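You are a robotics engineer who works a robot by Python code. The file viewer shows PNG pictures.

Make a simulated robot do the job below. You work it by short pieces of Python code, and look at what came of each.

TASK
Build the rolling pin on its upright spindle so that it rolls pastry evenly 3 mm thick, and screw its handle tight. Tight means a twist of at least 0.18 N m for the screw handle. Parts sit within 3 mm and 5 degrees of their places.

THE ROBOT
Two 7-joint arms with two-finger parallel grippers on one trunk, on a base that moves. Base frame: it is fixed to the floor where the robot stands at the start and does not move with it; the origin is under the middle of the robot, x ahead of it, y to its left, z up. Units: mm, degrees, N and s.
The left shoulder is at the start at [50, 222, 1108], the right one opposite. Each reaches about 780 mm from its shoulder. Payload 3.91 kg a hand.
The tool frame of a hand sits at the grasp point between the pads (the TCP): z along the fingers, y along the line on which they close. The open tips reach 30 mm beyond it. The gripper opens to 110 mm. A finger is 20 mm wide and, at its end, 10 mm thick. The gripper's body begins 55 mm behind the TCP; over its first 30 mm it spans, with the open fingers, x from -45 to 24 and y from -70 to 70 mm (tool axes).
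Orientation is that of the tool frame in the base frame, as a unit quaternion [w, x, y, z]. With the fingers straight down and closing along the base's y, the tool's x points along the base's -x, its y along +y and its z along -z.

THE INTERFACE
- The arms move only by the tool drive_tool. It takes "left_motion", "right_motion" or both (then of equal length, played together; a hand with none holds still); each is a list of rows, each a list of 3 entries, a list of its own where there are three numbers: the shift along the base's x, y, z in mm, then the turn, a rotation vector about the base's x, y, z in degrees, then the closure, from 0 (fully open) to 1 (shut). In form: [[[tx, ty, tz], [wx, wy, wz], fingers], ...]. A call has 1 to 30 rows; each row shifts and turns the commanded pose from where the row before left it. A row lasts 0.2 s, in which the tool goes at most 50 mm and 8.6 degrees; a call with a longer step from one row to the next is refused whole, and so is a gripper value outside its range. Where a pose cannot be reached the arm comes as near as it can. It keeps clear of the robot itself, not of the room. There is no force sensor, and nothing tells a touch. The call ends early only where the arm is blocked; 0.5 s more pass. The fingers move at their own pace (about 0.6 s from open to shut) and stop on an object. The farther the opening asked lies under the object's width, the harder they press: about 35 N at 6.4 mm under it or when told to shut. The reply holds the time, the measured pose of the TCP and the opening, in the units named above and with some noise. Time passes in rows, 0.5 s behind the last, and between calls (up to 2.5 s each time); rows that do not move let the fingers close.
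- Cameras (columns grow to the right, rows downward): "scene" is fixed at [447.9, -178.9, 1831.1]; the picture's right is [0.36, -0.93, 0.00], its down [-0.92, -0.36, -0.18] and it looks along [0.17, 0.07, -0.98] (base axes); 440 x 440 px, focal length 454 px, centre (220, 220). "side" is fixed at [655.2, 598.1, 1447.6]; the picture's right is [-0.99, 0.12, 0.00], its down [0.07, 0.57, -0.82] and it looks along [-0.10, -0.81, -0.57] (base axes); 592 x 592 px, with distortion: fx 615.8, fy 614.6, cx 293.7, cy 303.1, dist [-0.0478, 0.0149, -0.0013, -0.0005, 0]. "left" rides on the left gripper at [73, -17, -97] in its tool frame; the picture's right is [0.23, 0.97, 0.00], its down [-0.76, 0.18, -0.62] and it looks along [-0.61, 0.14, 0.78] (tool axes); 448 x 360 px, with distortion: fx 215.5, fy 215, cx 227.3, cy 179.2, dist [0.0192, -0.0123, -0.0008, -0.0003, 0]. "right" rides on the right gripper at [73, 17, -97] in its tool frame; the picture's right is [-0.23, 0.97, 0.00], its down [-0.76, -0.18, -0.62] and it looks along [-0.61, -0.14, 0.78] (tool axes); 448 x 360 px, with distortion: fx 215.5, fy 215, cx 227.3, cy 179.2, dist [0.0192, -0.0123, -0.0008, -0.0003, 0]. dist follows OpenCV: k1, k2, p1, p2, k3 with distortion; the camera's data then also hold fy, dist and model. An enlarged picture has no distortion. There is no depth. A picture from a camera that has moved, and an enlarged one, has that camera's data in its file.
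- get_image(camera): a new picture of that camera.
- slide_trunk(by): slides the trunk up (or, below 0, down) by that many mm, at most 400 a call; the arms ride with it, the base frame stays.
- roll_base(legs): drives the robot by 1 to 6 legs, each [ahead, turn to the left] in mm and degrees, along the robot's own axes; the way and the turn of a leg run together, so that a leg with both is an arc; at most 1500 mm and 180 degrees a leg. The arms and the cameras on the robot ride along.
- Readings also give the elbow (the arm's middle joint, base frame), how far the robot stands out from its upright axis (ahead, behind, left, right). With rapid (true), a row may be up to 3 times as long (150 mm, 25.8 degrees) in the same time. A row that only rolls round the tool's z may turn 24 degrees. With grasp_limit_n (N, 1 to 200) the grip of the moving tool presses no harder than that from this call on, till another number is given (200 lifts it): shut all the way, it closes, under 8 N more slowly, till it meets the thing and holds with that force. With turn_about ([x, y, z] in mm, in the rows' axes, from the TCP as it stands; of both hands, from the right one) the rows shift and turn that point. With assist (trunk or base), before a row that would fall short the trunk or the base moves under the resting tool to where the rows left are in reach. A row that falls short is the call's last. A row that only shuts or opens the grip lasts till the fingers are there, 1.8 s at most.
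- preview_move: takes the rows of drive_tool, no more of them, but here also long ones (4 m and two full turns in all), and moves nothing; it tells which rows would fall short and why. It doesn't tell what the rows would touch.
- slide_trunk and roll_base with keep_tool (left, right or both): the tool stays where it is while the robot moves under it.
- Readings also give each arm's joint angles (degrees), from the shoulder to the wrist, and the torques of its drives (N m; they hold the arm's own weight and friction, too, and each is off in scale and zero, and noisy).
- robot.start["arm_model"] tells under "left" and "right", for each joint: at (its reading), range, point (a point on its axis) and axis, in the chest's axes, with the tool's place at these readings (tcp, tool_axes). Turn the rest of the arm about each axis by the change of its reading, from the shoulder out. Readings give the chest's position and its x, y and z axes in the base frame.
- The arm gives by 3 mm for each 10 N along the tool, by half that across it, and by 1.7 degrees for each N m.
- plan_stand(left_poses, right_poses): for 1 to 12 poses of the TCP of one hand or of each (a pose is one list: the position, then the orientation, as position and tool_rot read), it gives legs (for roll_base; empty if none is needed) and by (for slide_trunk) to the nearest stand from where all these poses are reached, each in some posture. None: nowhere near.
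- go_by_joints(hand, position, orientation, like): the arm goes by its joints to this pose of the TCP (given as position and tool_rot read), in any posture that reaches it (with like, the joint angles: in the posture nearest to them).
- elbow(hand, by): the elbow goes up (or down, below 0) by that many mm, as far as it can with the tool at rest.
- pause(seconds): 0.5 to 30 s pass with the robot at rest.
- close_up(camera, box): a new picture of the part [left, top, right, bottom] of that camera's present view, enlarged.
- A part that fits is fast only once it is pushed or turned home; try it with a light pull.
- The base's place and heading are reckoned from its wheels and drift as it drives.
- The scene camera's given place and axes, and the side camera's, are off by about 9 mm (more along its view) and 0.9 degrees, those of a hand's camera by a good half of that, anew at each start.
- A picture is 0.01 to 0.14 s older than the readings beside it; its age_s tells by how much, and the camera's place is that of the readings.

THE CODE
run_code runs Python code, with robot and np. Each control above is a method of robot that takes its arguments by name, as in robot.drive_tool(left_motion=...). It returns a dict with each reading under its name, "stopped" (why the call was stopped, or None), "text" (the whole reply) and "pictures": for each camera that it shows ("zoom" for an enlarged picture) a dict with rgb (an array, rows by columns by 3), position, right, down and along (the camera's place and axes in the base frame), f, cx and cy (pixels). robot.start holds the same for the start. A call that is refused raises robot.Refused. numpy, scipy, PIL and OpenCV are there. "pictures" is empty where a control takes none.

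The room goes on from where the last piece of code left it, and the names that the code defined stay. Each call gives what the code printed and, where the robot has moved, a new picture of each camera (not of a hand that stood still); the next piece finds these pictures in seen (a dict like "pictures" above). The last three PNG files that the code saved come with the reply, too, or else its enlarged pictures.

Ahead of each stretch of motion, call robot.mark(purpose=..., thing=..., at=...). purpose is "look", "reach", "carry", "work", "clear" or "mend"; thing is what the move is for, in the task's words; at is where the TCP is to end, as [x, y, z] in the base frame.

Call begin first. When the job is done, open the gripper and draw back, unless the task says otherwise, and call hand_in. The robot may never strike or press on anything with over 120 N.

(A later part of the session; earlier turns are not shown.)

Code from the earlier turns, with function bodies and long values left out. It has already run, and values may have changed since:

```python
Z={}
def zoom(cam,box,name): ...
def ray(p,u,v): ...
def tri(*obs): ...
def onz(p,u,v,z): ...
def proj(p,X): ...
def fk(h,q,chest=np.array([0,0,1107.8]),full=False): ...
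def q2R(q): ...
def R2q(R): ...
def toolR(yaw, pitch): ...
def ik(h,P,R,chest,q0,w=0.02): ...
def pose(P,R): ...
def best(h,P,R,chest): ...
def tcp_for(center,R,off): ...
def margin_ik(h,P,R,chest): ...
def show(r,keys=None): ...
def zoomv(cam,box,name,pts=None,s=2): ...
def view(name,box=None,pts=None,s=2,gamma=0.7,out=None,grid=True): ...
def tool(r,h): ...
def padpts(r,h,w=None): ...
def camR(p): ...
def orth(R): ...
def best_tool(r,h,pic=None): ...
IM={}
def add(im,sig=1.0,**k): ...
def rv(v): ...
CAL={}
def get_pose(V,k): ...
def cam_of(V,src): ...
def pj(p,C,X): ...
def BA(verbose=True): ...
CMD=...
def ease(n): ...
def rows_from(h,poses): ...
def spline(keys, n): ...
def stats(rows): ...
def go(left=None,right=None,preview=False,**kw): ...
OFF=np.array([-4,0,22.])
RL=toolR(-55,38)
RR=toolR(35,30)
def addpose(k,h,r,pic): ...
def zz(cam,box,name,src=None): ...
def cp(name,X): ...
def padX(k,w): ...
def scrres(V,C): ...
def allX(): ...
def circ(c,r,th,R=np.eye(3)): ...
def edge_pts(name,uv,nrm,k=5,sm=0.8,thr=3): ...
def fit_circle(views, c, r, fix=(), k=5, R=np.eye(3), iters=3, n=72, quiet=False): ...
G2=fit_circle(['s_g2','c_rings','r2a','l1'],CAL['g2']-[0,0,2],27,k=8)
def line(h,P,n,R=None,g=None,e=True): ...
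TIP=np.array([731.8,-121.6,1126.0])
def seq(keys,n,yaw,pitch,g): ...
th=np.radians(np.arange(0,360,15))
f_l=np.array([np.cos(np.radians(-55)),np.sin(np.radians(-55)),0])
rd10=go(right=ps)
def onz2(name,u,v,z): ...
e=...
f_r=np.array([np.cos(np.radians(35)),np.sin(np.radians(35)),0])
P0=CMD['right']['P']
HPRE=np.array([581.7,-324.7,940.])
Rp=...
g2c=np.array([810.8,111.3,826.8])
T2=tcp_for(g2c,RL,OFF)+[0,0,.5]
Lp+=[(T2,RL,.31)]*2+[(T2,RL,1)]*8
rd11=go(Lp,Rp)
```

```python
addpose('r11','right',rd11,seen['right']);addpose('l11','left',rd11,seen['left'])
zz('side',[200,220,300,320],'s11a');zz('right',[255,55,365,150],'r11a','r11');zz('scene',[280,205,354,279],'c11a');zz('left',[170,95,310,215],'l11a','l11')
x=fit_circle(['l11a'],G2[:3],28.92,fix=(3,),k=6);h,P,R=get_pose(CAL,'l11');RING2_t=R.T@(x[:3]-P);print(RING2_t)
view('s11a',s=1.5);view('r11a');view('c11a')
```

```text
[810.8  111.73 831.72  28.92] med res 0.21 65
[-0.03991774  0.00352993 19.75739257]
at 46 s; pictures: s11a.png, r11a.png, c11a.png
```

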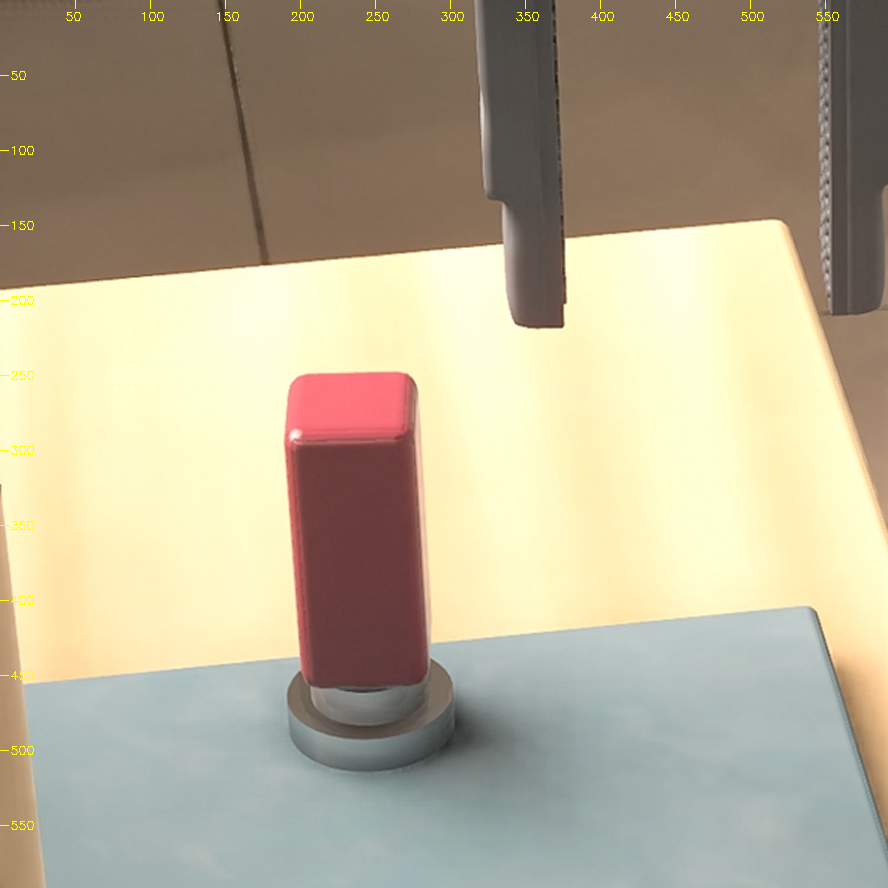

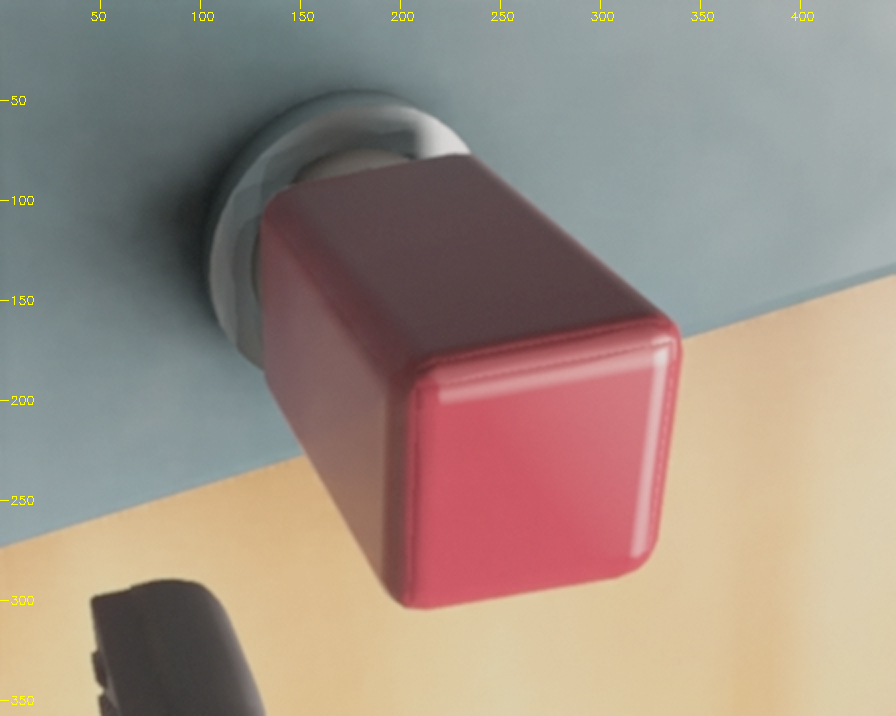

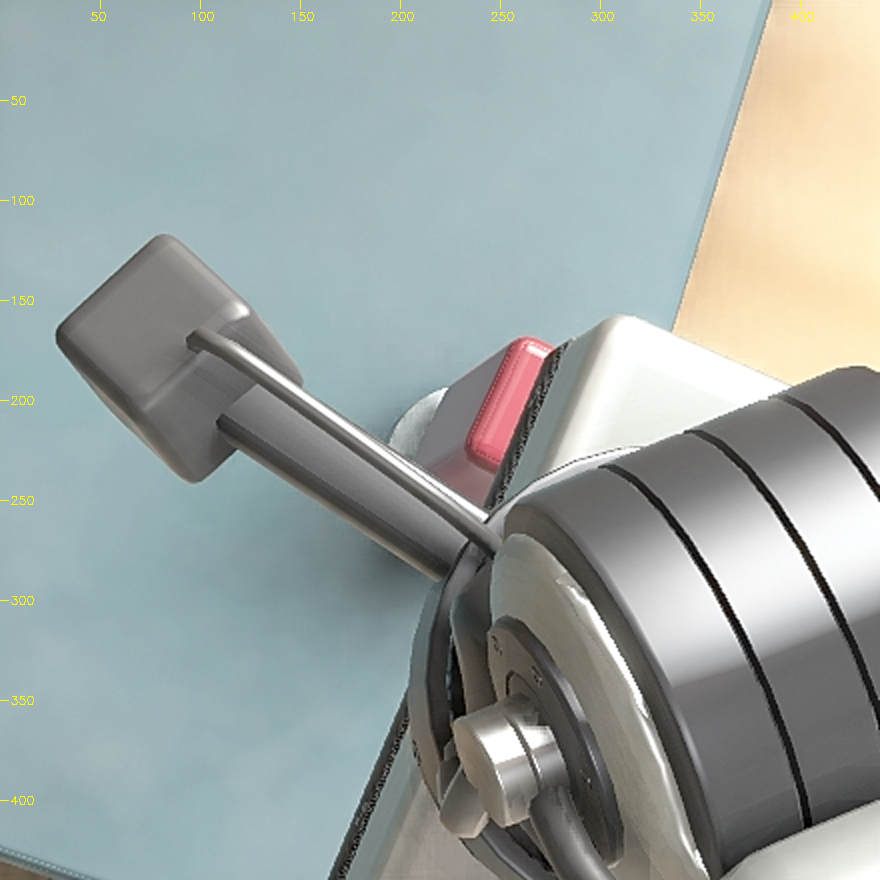

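```python
c=onz2('s11a',247,465,821.7);print(c)
HC=fit_circle([('s11a',0,180),('r11a',60,200)],c,16.9,k=8,fix=(3,))
fit_circle([('s11a',0,180),('r11a',60,200)],[*HC[:2],813.8],16.9,k=4,fix=(3,))
def tri2(*obs):
    A=np.zeros((3,3));b=np.zeros(3)
    for name,u,v in obs:
        p=Z[name];C=cam_of(CAL,IM[name]);d=C[1]@np.array([(u-p['cx'])/p['f'],(v-p['cy'])/p['f'],1]);d/=np.linalg.norm(d)
        M=np.eye(3)-np.outer(d,d);A+=M;b+=M@C[0]
    return np.linalg.solve(A,b)
print('top',tri2(('s11a',234,268),('r11a',271,236)))
for k,(a,b) in {'far':[(216,304),(311,287.5)],'right':[(341,178),(329,272)]}.items():
    A=onz2('r11a',*a,889.5);B=onz2('r11a',*b,889.5);d=B-A
    print(k,A.round(1),B.round(1),np.degrees(np.arctan2(d[1],d[0])).round(1))
# second ring: top centre in base axes relative to the TCP
dring2=RL@RING2_t-[0,0,5]
H2=TIP+[0,0,15]-dring2+[0.6,-0.7,0.5];P0=CMD['left']['P']
Lp=seq([P0,P0+[0,0,25],[785,75,1030],[755,-15,1163],[733,-78,1172],H2],22,-55,38,1)
for p in Lp: c=p[0]+dring2;print(c.round(),round(np.linalg.norm((c-TIP)[:2])),end='; ')
go(left=Lp,preview=True)
```

```text
[ 649.2764012  -323.84063226  821.7       ]
[ 649.26 -325.14  822.11   16.9 ] med res 0.09 134
[ 649.33 -325.11  814.11   16.9 ] med res 0.16 101
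top [ 649.38916764 -323.77101921  892.27562762]
far [ 640.1 -336.9  889.5] [ 657.9 -338.3  889.5] -4.5
right [ 662.5 -317.6  889.5] [ 661.1 -335.9  889.5] -94.4
[811. 111. 829.] 246; [811. 111. 834.] 246; [811. 111. 843.] 246; [811. 111. 858.] 245; [810. 108. 879.] 243; [808. 101. 907.] 236; [804.  92. 938.] 225; [800.  81. 969.] 213; [796.  69. 998.] 201; [ 792.   57. 1025.] 188; [ 787.   43. 1056.] 174; [ 782.   27. 1086.] 157; [ 777.   10. 1114.] 139; [ 770.   -9. 1135.] 119; [ 764.  -28. 1146.] 99; [ 756.  -51. 1151.] 74; [ 747.  -75. 1154.] 49; [ 741.  -94. 1155.] 29; [ 737. -107. 1151.] 16; [ 734. -116. 1146.] 7; [ 733. -121. 1143.] 1; [ 732. -122. 1142.] 1; {'left_motion': (np.float64(34.7), np.float64(0.0), 22)}
every row is in reach
at 46 s; pictures: scene, side
```

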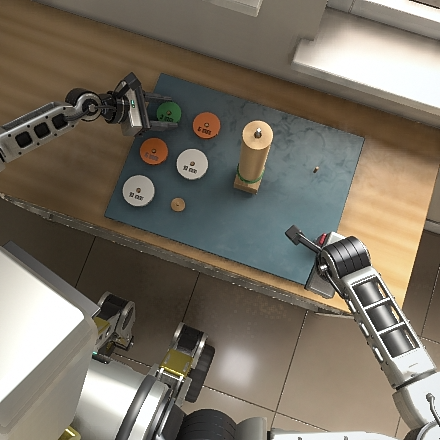

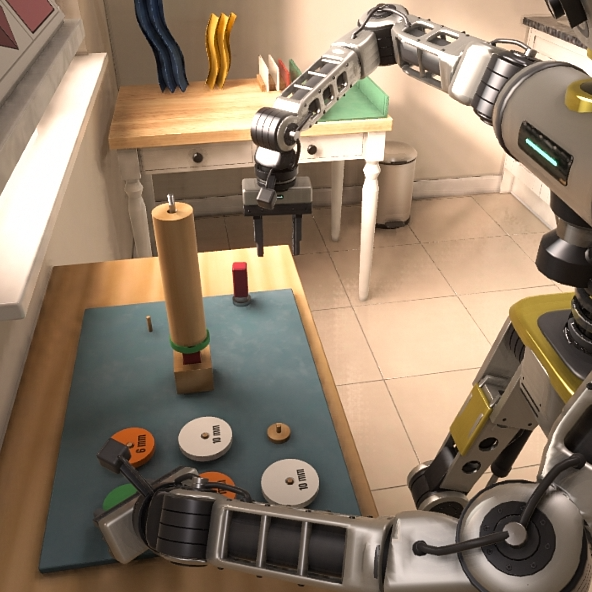

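```python
RH=toolR(85.6,90);HPRE=np.array([649.3,-325.3,932.])
Rp=line('right',HPRE,10,R=RH);Rp+=[Rp[-1]]*12
robot.mark(purpose='carry',thing='second 3 mm ring (left hand); right hand reaches for the screw handle',at=[float(x) for x in H2])
rd12=go(Lp,Rp)
```

```text
{'left_motion': (np.float64(34.7), np.float64(0.0), 22), 'right_motion': (np.float64(9.1), np.float64(0.2), 22)}
stopped: None clock 51.0 chest [207.6, -1.1, 1204.6]
left [ 722.9 -109.2 1159.3] err [-0.6  0.4  0.6] [ 0.12 -0.04 -0.14] w 56.2 q [93.8, 15.9, -81.3, 91.1, -107.1, 51.5, 26.5] tau [14.06, -0.11, 6.46, -0.28, -0.4, -0.74, 0.04]
right [ 648.8 -326.3  932.2] err [-0.5 -1.   0.2] [0.05 0.22 0.24] w 50.5 q [102.0, 59.0, -121.9, 98.1, -86.5, 68.0, -49.2] tau [7.15, -1.85, 3.58, -0.29, 0.0, 0.03, -0.12]
at 51 s; pictures: scene, right, left, side
```

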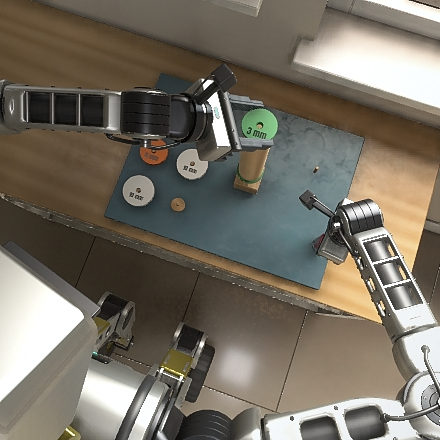

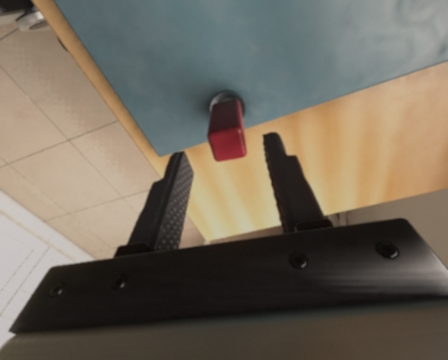

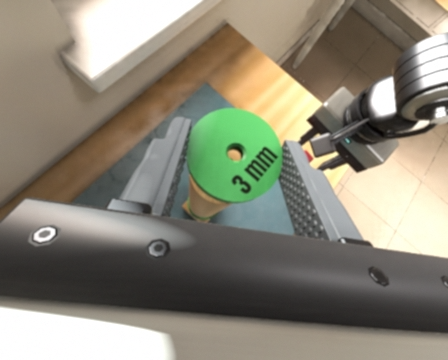

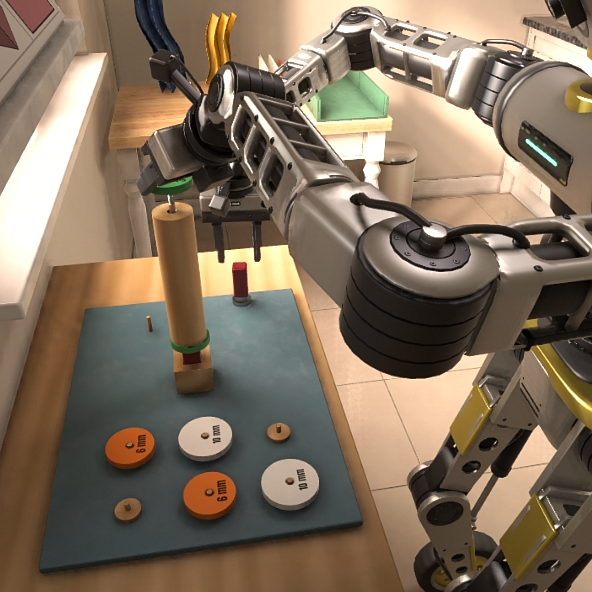

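```python
addpose('r12','right',rd12,seen['right']);addpose('l12','left',rd12,seen['left'])
zz('left',[170,95,310,235],'l12a','l12');zz('scene',[222,88,296,162],'c12a');zz('side',[125,140,225,240],'s12a');zz('right',[165,80,290,180],'r12a','r12');zz('side',[190,215,290,315],'s12b')
h,P,R=get_pose(CAL,'l12');c0=P+R@RING2_t;print('kin',c0)
fit_circle(['l12a'],c0,28.92,fix=(3,),k=5);fit_circle(['c12a'],c0,28.92,fix=(2,3),k=5);fit_circle([('s12a',20,110)],c0-[0,0,10],28.92,fix=(1,3),k=5)
print('barrel top');fit_circle(['s12a'],[731.8,-121.6,1101.8],25.96,fix=(2,3),k=5)
print('handle base');fit_circle([('r12a',20,160)],[649.3,-325,821.9],16.9,fix=(2,3),k=5);fit_circle([('s12b',0,180)],[649.3,-325,821.9],16.9,fix=(2,3),k=5)
def sq(c,a,yaw,n=5):
    t=np.linspace(-.7,.7,n);p=np.array([[s,u] for s in(-1,1) for u in t]+[[u,s] for s in(-1,1) for u in t])*a
    return np.array(c)+np.c_[p,np.zeros(len(p))]@rv([0,0,yaw]).T
view('s12a',pts=cp('s12a',np.vstack([circ(c0-[0,0,10],28.92,th),TIP,TIP-[0,0,14]])),s=1.5)
view('r12a',pts=cp('r12a',np.vstack([sq([649.3,-325,889.5],13,85.6),sq([649.3,-325,834],13,85.6),padX('r12',50.5)])))
view('s12b',pts=cp('s12b',np.vstack([sq([649.3,-325,889.5],13,85.6),sq([649.3,-325,834],13,85.6),padX('r12',50.5)])),s=1.5)
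```

```text
kin [ 731.60576033 -121.87139234 1147.04756617]
[ 731.67 -121.87 1146.91   28.92] med res 0.13 66
[ 730.94 -121.09 1147.05   28.92] med res 0.23 62
[ 731.43 -121.87 1136.77   28.92] med res 0.1 57
barrel top
[ 732.26 -120.71 1101.8    25.96] med res 0.22 70
handle base
[ 649.69 -326.33  821.9    16.9 ] med res 0.15 70
[ 649.29 -325.58  821.9    16.9 ] med res 0.09 71
at 51 s; pictures: s12a.png, r12a.png, s12b.png
```

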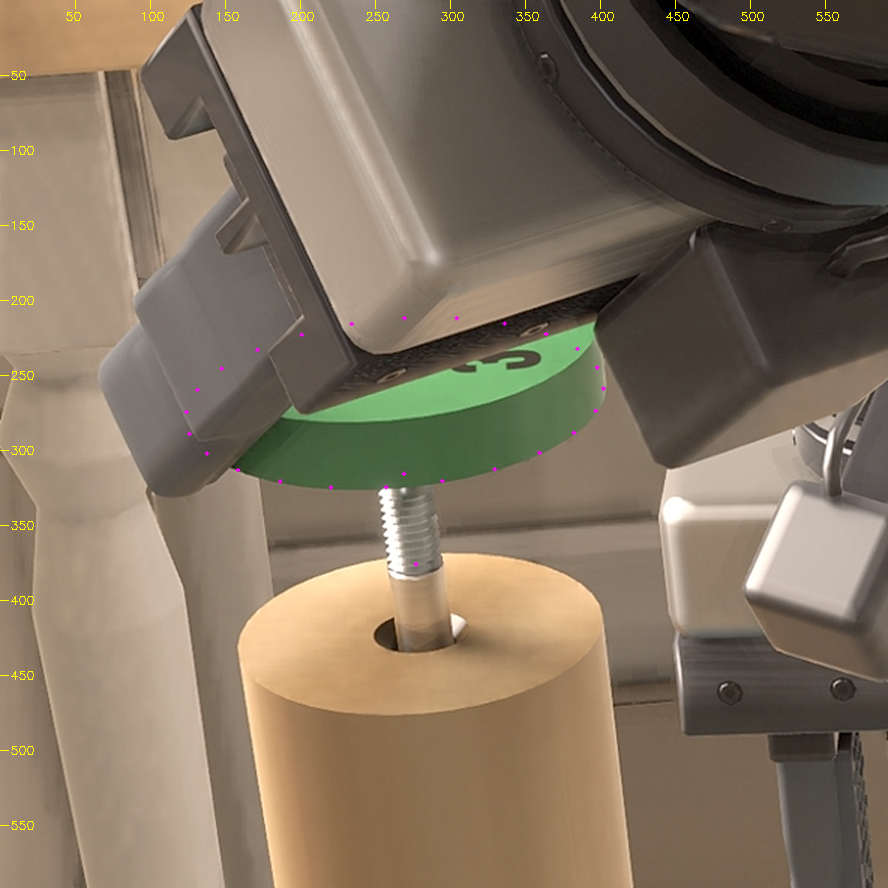

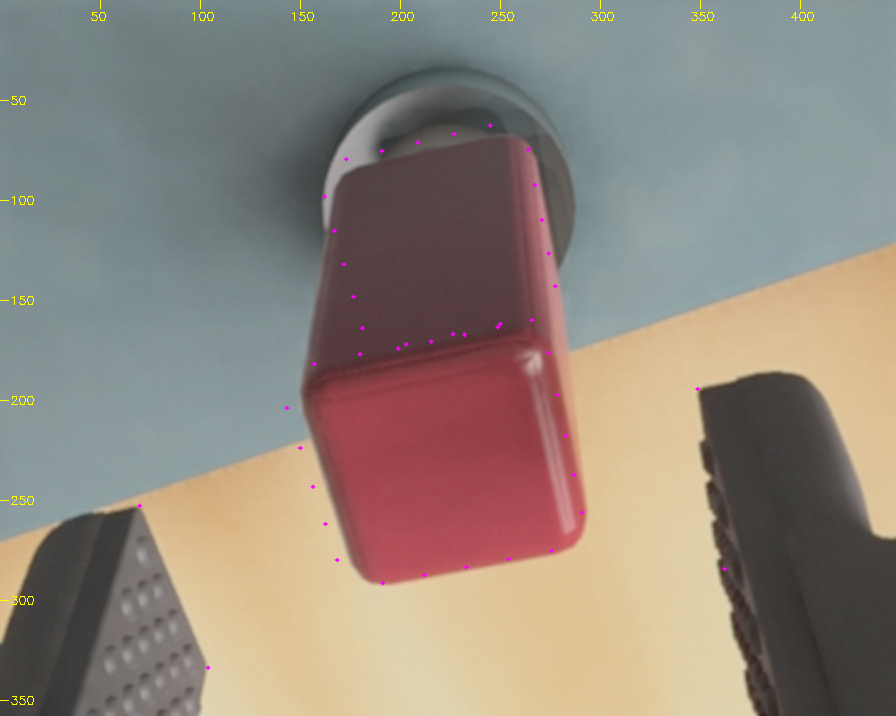

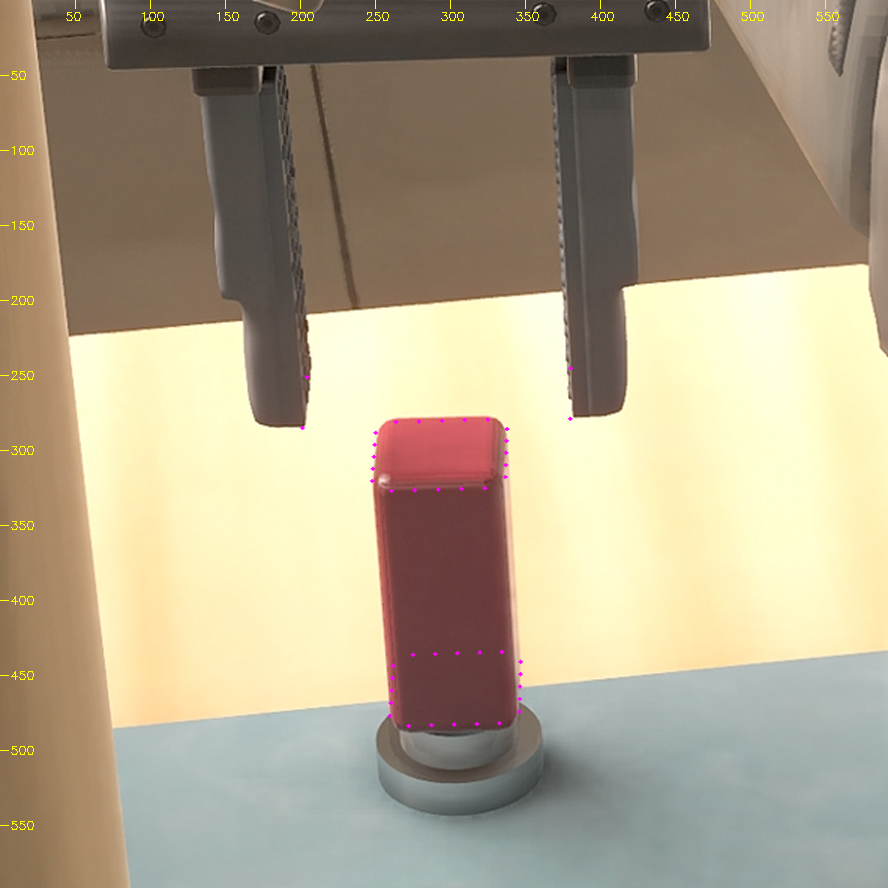

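```python
H2b=CMD['left']['P']+[0.4,0,0]
Lp=[(H2b-[0,0,z],RL,1) for z in (3,7,11,15,19,24,29,33,35,35.6)]
L2=Lp[-1][0]
HG=np.array([649.8,-325.2,874.])
Rp=line('right',HG,9);Rp+=[Rp[-1]]
Lp+=[Lp[-1]];Rp+=[(HG,RH,1)]
robot.mark(purpose='carry',thing='second 3 mm ring (left hand); right hand grips the screw handle',at=[float(x) for x in L2])
rd13=go(Lp,Rp)
```

```text
{'left_motion': (np.float64(5.0), np.float64(0.0), 11), 'right_motion': (np.float64(8.6), np.float64(0.0), 11)}
stopped: None clock 53.7 chest [207.0, -0.8, 1204.1]
left [ 722.2 -110.4 1124.5] err [-1.7 -0.8  1.4] [ 0.09 -0.33 -0.03] w 56.2 q [91.0, 16.3, -84.5, 92.3, -111.5, 47.9, 28.8] tau [12.87, -0.01, 5.49, 0.27, 0.02, -0.4, 0.08]
right [ 648.4 -325.4  874.4] err [-1.4 -0.2  0.4] [0.03 0.14 0.2 ] w 25.4 q [94.0, 56.0, -122.8, 93.9, -89.5, 60.5, -48.7] tau [6.99, -0.64, 3.35, 0.32, -0.02, 0.06, -0.1]
at 54 s; pictures: scene, right, left, side
```

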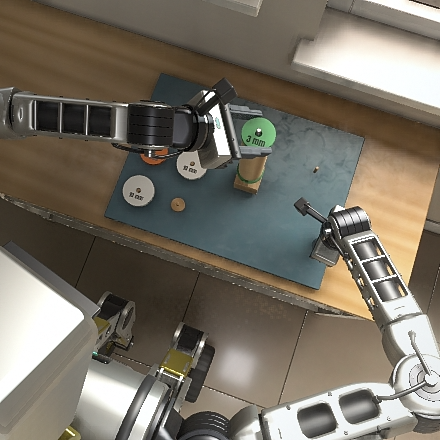

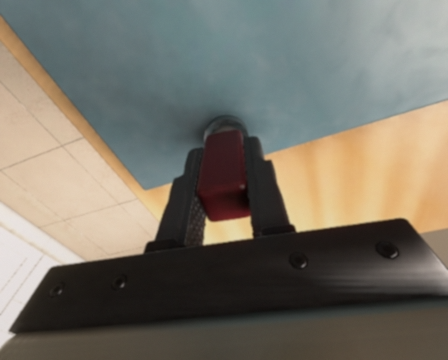

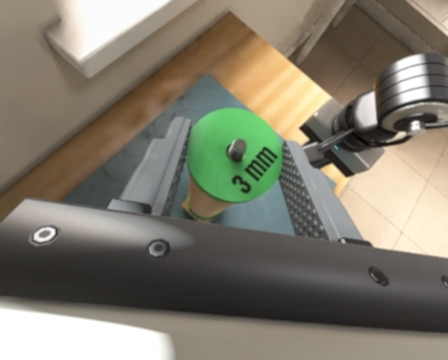

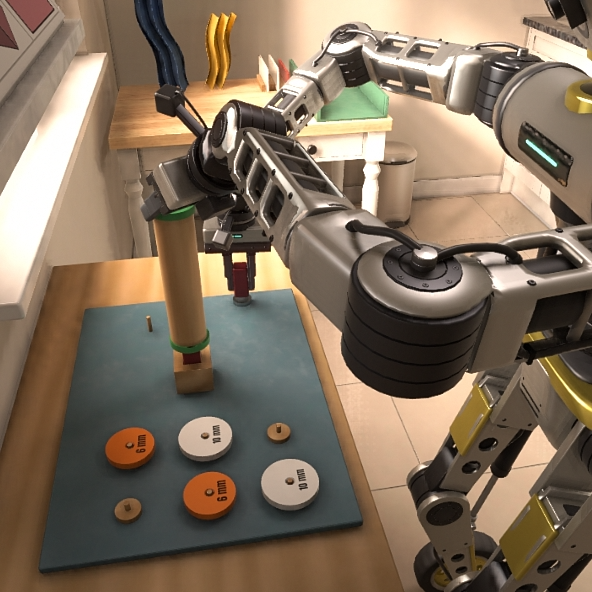

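```python
addpose('r13','right',rd13,seen['right'])
zz('right',[160,100,300,230],'r13a','r13');zz('side',[190,225,290,325],'s13a')
h,P,R=get_pose(CAL,'r13')
x=fit_circle([('r13a',40,140)],[649.3,-325.3,821.9],16.9,fix=(2,3),k=5);print(R.T@(x[:3]-P))
x=fit_circle([('s13a',10,170)],[649.3,-325.3,821.9],16.9,fix=(2,3),k=5);print(R.T@(x[:3]-P))
def toolX(k,X): 
    h,P,R=get_pose(CAL,k);return P+np.array(X,float)@R.T
view('r13a',pts=cp('r13a',toolX('r13',np.vstack([sq([0,0,-15.5],12.7,0),sq([0,0,40],12.7,0),circ([0,0,52.5],16.9,th)]))))
view('s13a',s=1.5)
PL=CMD['left']['P'];PR=CMD['right']['P']
PARK=np.array([620,60,1000.])
HH=np.array([731.9,-121.5,1126+10+60.5])
Lp=seq([PL,PL-f_l*45+[0,0,8],[665,-10,1100],PARK],16,-55,38,.31);Lp+=[Lp[-1]]*8
Rp=spline([[0,*PR,85.6,90,1],[.12,*(PR+[0,0,35]),85.6,90,1],[.5,668,-280,1090,135,90,1],[.74,698,-205,1200,175,90,1],[.88,718,-155,1208,191,90,1],[1,*HH,198,90,1]],24)
for p in Rp: print(p[0].round(),round(np.linalg.norm((p[0]-TIP)[:2])),end='; ')
go(right=Rp+[(HH-[0,0,15],toolR(198-54*i,90),1) for i in range(1,7)],preview=True)
```

```text
[ 647.72 -326.13  821.9    16.9 ] med res 0.14 70
[-1.0358849  -0.14242559 52.47909312]
[ 648.34 -325.56  821.9    16.9 ] med res 0.11 72
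[-0.42305144  0.43985413 52.4783457 ]
[ 650. -325.  875.] 219; [ 650. -325.  879.] 219; [ 650. -325.  885.] 219; [ 650. -325.  894.] 219; [ 650. -325.  908.] 219; [ 650. -324.  927.] 218; [ 652. -321.  951.] 215; [ 654. -315.  978.] 209; [ 657. -308. 1006.] 201; [ 660. -299. 1035.] 192; [ 664. -290. 1063.] 181; [ 668. -280. 1090.] 171; [ 673. -267. 1119.] 157; [ 680. -250. 1151.] 139; [ 688. -231. 1179.] 118; [ 696. -211. 1197.] 97; [ 703. -192. 1203.] 76; [ 712. -171. 1207.] 53; [ 719. -154. 1208.] 35; [ 724. -141. 1206.] 21; [ 727. -132. 1203.] 11; [ 730. -126. 1199.] 5; [ 731. -123. 1197.] 1; [ 732. -122. 1196.] 0; {'right_motion': (np.float64(36.8), np.float64(54.0), 30)}
every row is in reach
at 54 s; pictures: scene, side, r13a.png, s13a.png
```

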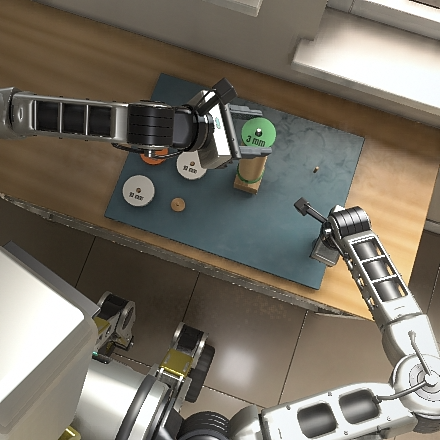

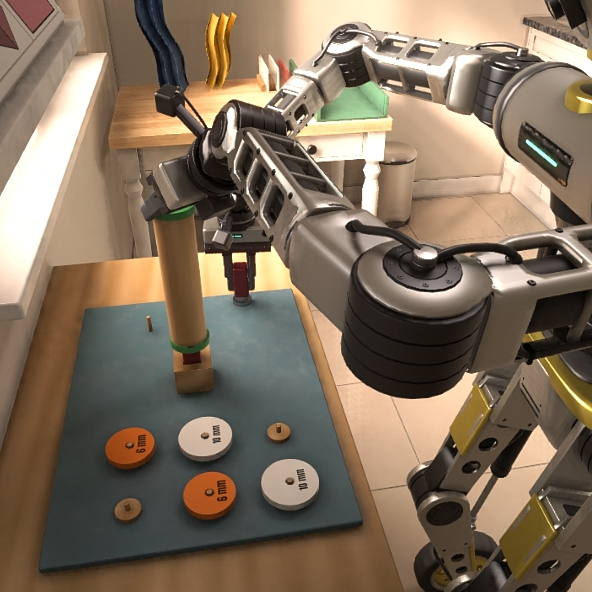

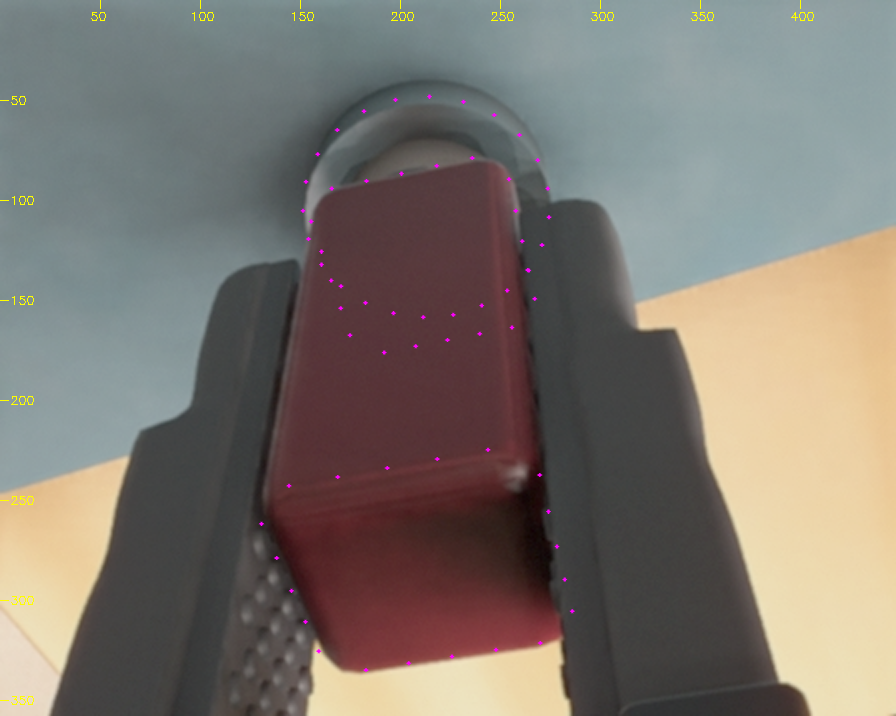

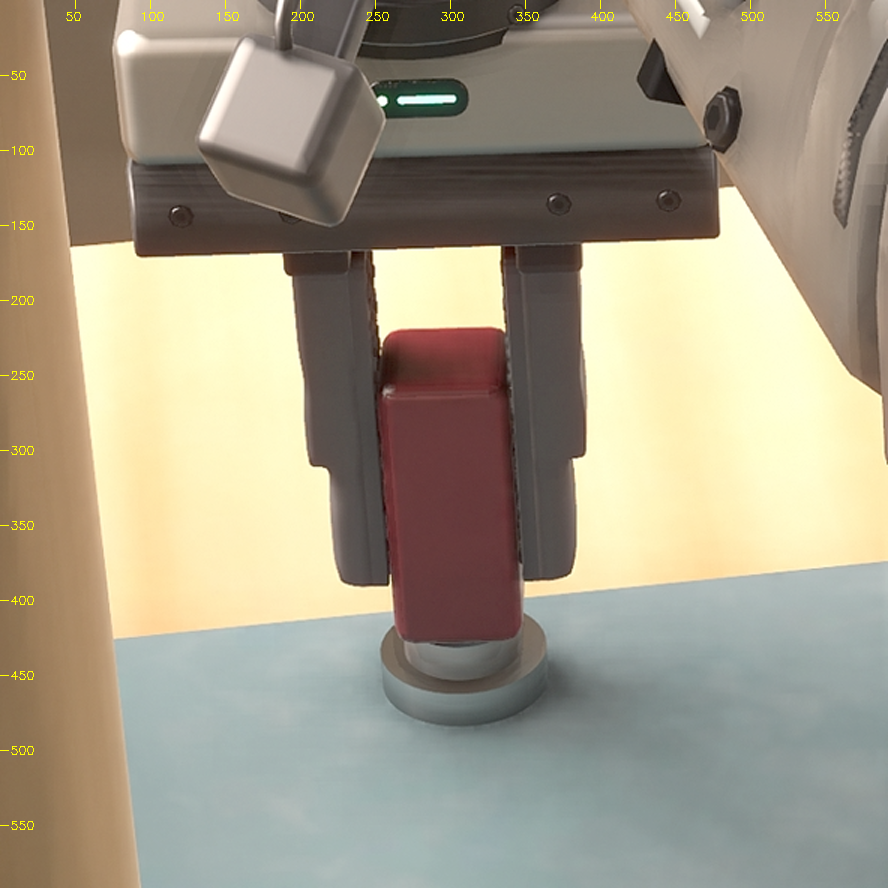

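```python
print(stats(rows_from('right',Rp)))
robot.mark(purpose='clear',thing='second 3 mm ring',at=[float(x) for x in PARK])
r=go(left=[(PL,RL,.31)])
robot.mark(purpose='carry',thing='screw handle (right hand); left hand draws back',at=[float(x) for x in HH])
rd14=go(Lp,Rp)
```

```text
(np.float64(36.8), np.float64(9.9), 24)
{'left_motion': (np.float64(0.0), np.float64(0.0), 1)}
stopped: None clock 54.3 chest [207.2, -0.9, 1204.0]
left [ 723.2 -110.2 1123.4] err [-0.7 -0.6  0.3] [-0.13  0.1  -0.03] w 76.1 q [90.9, 16.4, -84.4, 92.1, -111.1, 47.8, 28.6] tau [13.77, -0.16, 6.33, -0.26, -0.24, -0.66, -0.01]
right [ 648.1 -325.3  874.3] err [-1.7 -0.1  0.3] [0.02 0.2  0.24] w 25.4 q [94.0, 56.0, -122.8, 94.0, -89.5, 60.6, -48.7] tau [7.2, -0.44, 3.74, -0.18, 0.03, -0.04, -0.07]
{'left_motion': (np.float64(23.4), np.float64(0.0), 24), 'right_motion': (np.float64(36.8), np.float64(9.9), 24)}
Traceback (most recent call last):
  File "code48", line 6, in <module>
    rd14=go(Lp,Rp)
  File "code17", line 24, in go
    r=robot.drive_tool(**a,**kw);LOG.append(r)
Refused: row 10 steps farther than a row can; nothing moved
at 54 s; pictures: scene, left, side
```

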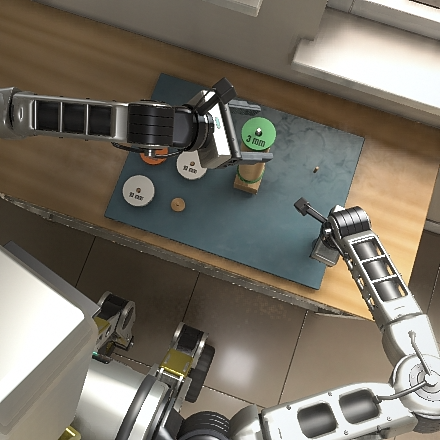

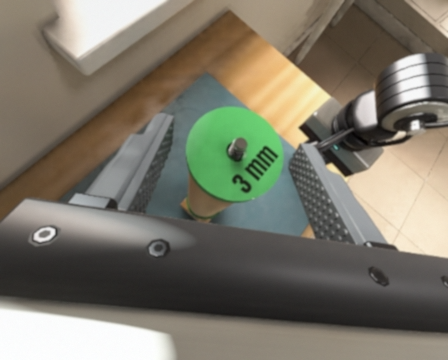

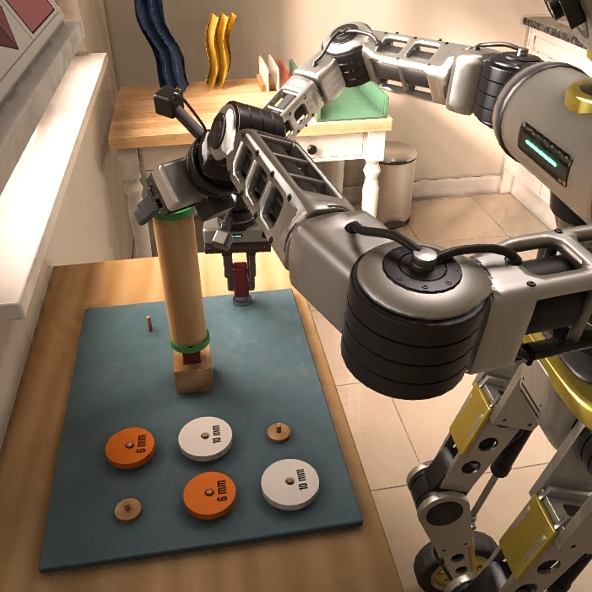

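```python
Rp=spline([[0,*PR,85.6,90,1],[.12,*(PR+[0,0,35]),86.5,90,1],[.5,668,-280,1090,135,90,1],[.74,698,-205,1200,169,90,1],[.88,718,-155,1208,188,90,1],[1,*HH,198,90,1]],26)
Lp=seq([PL,PL-f_l*25+[0,0,4],PL-f_l*55+[0,0,6],[662,0,1095],PARK],17,-55,38,.31);Lp+=[Lp[-1]]*9
print(stats(rows_from('right',Rp)),[p[0].round().tolist() for p in Lp[:8]])
robot.mark(purpose='carry',thing='screw handle (right hand); left hand draws back',at=[float(x) for x in HH])
rd14=go(Lp,Rp)
```

```text
(np.float64(33.8), np.float64(8.5), 26) [[723.0, -108.0, 1123.0], [720.0, -104.0, 1125.0], [714.0, -96.0, 1126.0], [707.0, -85.0, 1128.0], [697.0, -72.0, 1129.0], [688.0, -57.0, 1128.0], [680.0, -40.0, 1122.0], [673.0, -22.0, 1112.0]]
{'left_motion': (np.float64(22.5), np.float64(0.0), 26), 'right_motion': (np.float64(33.8), np.float64(8.5), 26)}
stopped: None clock 59.8 chest [207.3, -0.9, 1207.0]
left [ 619.7   59.1 1000.3] err [-0.3 -0.9  0.3] [-0.08  0.15 -0.05] w 76.1 q [72.2, 54.6, -90.2, 127.7, -132.2, 37.0, 32.5] tau [9.69, 1.12, 5.29, 1.69, -0.25, -0.67, 0.02]
right [ 731.6 -120.4 1196. ] err [-0.3  1.1 -0.5] [ 0.32 -0.18 -0.24] w 25.4 q [114.5, 20.1, -97.2, 64.5, -69.6, 100.7, -152.9] tau [9.22, -0.07, 3.44, -0.56, 0.04, 0.05, -0.07]
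at 60 s; pictures: scene, right, left, side
```

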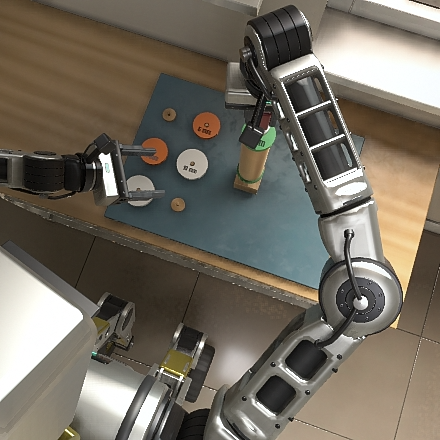

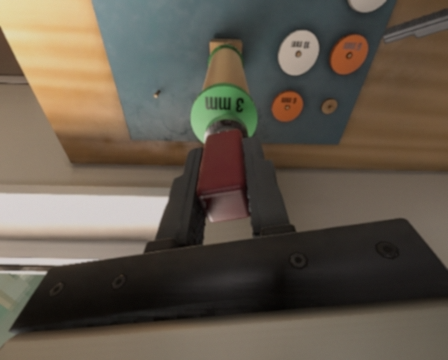

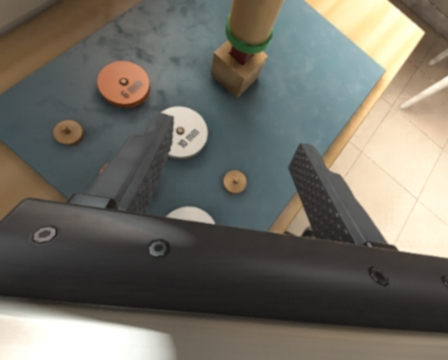

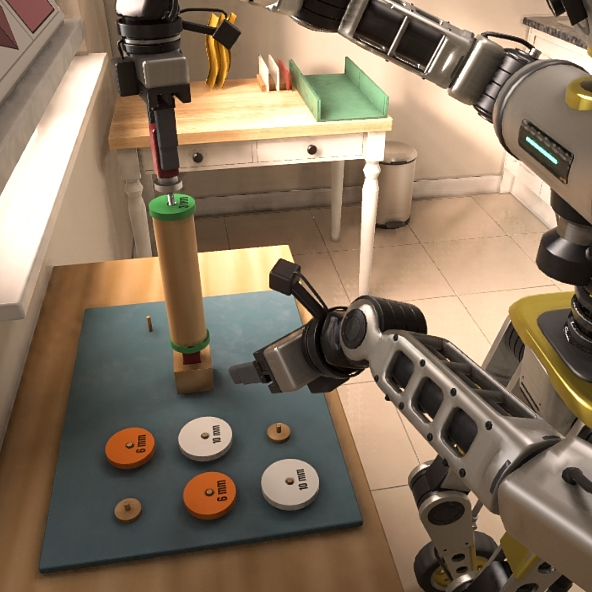

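```python
addpose('r14','right',rd14,seen['right'])
zz('right',[170,70,280,170],'r14a','r14');zz('side',[120,130,220,230],'s14a');zz('scene',[222,88,296,162],'c14a')
h,P,R=get_pose(CAL,'r14');fb=P+R@np.array([-.8,0,60.5]);ft=P+R@np.array([-.8,0,52.5]);print('kin',fb)
print('flange top hand');x=fit_circle([('r14a',150,250)],ft,16.9,fix=(2,3),k=4);print(R.T@(x[:3]-P))
print('flange bot side');fit_circle([('s14a',10,180)],fb,16.9,fix=(1,3),k=4)
print('ring2');fit_circle(['s14a',('r14a',100,300),('c14a',150,330)],[731.8,-121.6,1111.8],28.92,fix=(3,),k=5)
print('ring2 hand');fit_circle([('r14a',100,300)],[731.8,-121.6,1111.8],28.92,fix=(2,3),k=5)
print('tip');fit_circle(['s14a'],TIP,3,fix=(1,3),k=4)
for n in ('r14a','s14a','c14a'):
    view(n,pts=cp(n,np.vstack([circ(fb,16.9,th),circ(ft,16.9,th),TIP])),s=1.5 if n[0]=='s' else 2)
```

```text
kin [ 732.16670004 -120.58578118 1135.78258536]
flange top hand
[ 732.39 -120.52 1143.78   16.9 ] med res 0.08 72
[-1.05866997  0.03028069 52.5010873 ]
flange bot side
[ 732.6  -120.59 1135.23   16.9 ] med res 0.2 71
ring2
[ 731.64 -122.7  1111.34   28.92] med res 0.21 200
ring2 hand
[ 731.53 -122.77 1111.8    28.92] med res 0.12 72
tip
[ 731.85 -121.6  1125.8     3.  ] med res 0.32 69
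at 60 s; pictures: r14a.png, s14a.png, c14a.png
```

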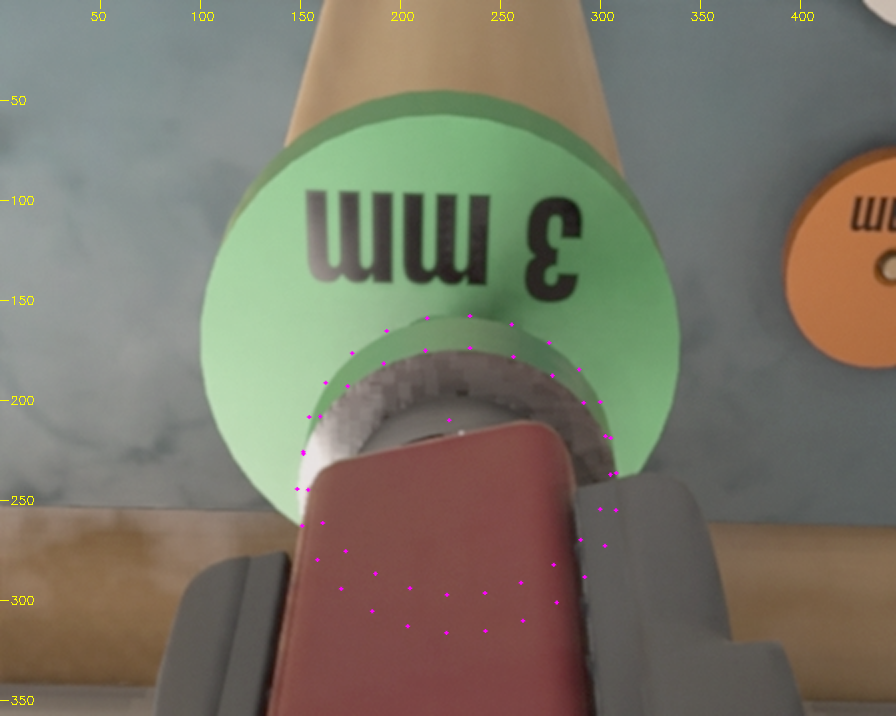

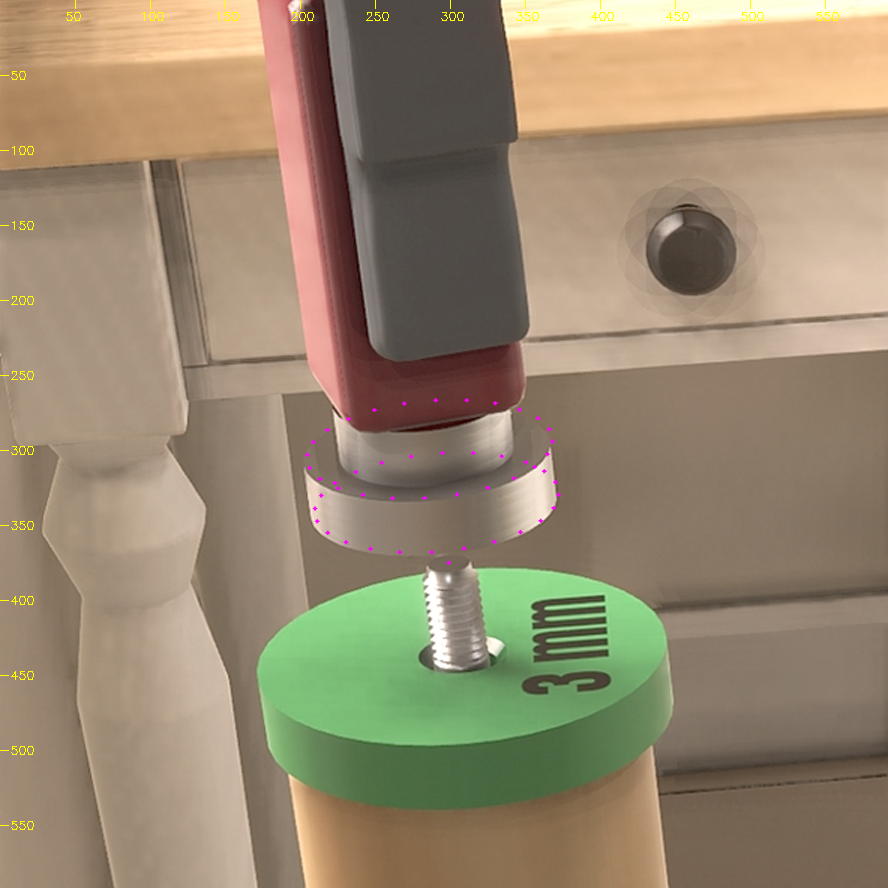

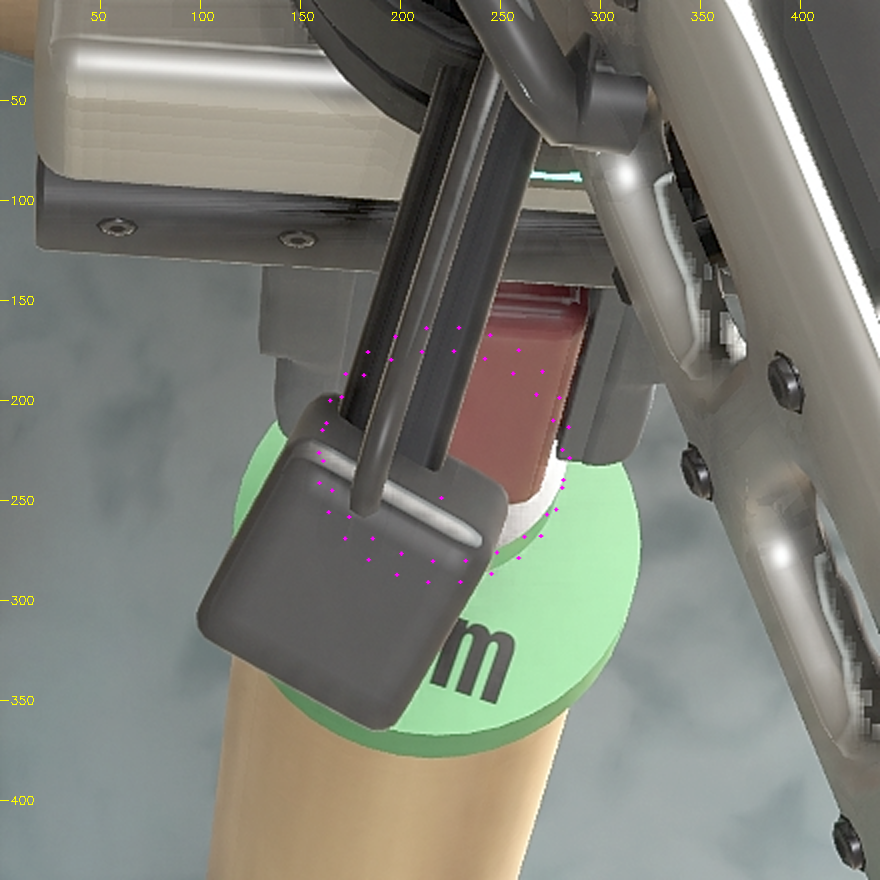

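```python
R198=CMD['right']['R'];HH2=HH+[-0.6,-1.3,0]
ps=[(HH2-[0,0,z],R198,1) for z in (3,6,8,10,11.5,13)]
robot.mark(purpose='carry',thing='screw handle',at=[float(x) for x in ps[-1][0]])
rd15=go(right=ps)
def flange(name,z0,show=True):
    zz('side',[120,130,220,230],name)
    best=None
    for dz in (-2,0,2):
        try:
            a=fit_circle([(name,20,160)],[731.8,-121.9,z0+8+dz],16.9,fix=(1,3),k=4,quiet=True);b=fit_circle([(name,20,160)],[731.8,-121.9,z0+dz],16.9,fix=(1,3),k=4,quiet=True)
            print('flange top',a.round(2),'bottom',b.round(2))
        except Exception as e: print(e)
    if show: view(name,box=[150,200,470,560],s=3,gamma=.9)
flange('s15a',1123)
```

```text
{'right_motion': (np.float64(3.3), np.float64(0.0), 6)}
stopped: None clock 61.4 chest [207.4, -0.6, 1205.7]
left [ 619.6   59.2 1000.4] err [-0.4 -0.8  0.4] [-0.12  0.18 -0.07] w 76.1 q [72.4, 54.6, -90.1, 127.8, -131.8, 37.1, 32.4] tau [9.82, 1.17, 5.23, 2.04, -0.25, -0.64, -0.01]
right [ 731.2 -123.1 1183.7] err [-0.1 -0.3  0.2] [ 0.29 -0.09 -0.27] w 25.4 q [114.6, 21.1, -99.4, 66.4, -68.7, 98.6, -152.7] tau [9.45, 0.51, 3.34, -0.99, -0.07, 0.01, -0.07]
flange top [ 732.04 -121.9  1128.75   16.9 ] bottom [ 730.99 -121.9  1121.85   16.9 ]
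flange top [ 731.87 -121.9  1130.42   16.9 ] bottom [ 731.88 -121.9  1122.33   16.9 ]
flange top [ 730.86 -121.9  1132.7    16.9 ] bottom [ 732.46 -121.9  1125.22   16.9 ]
at 61 s; pictures: scene, right, side, s15a.png
```

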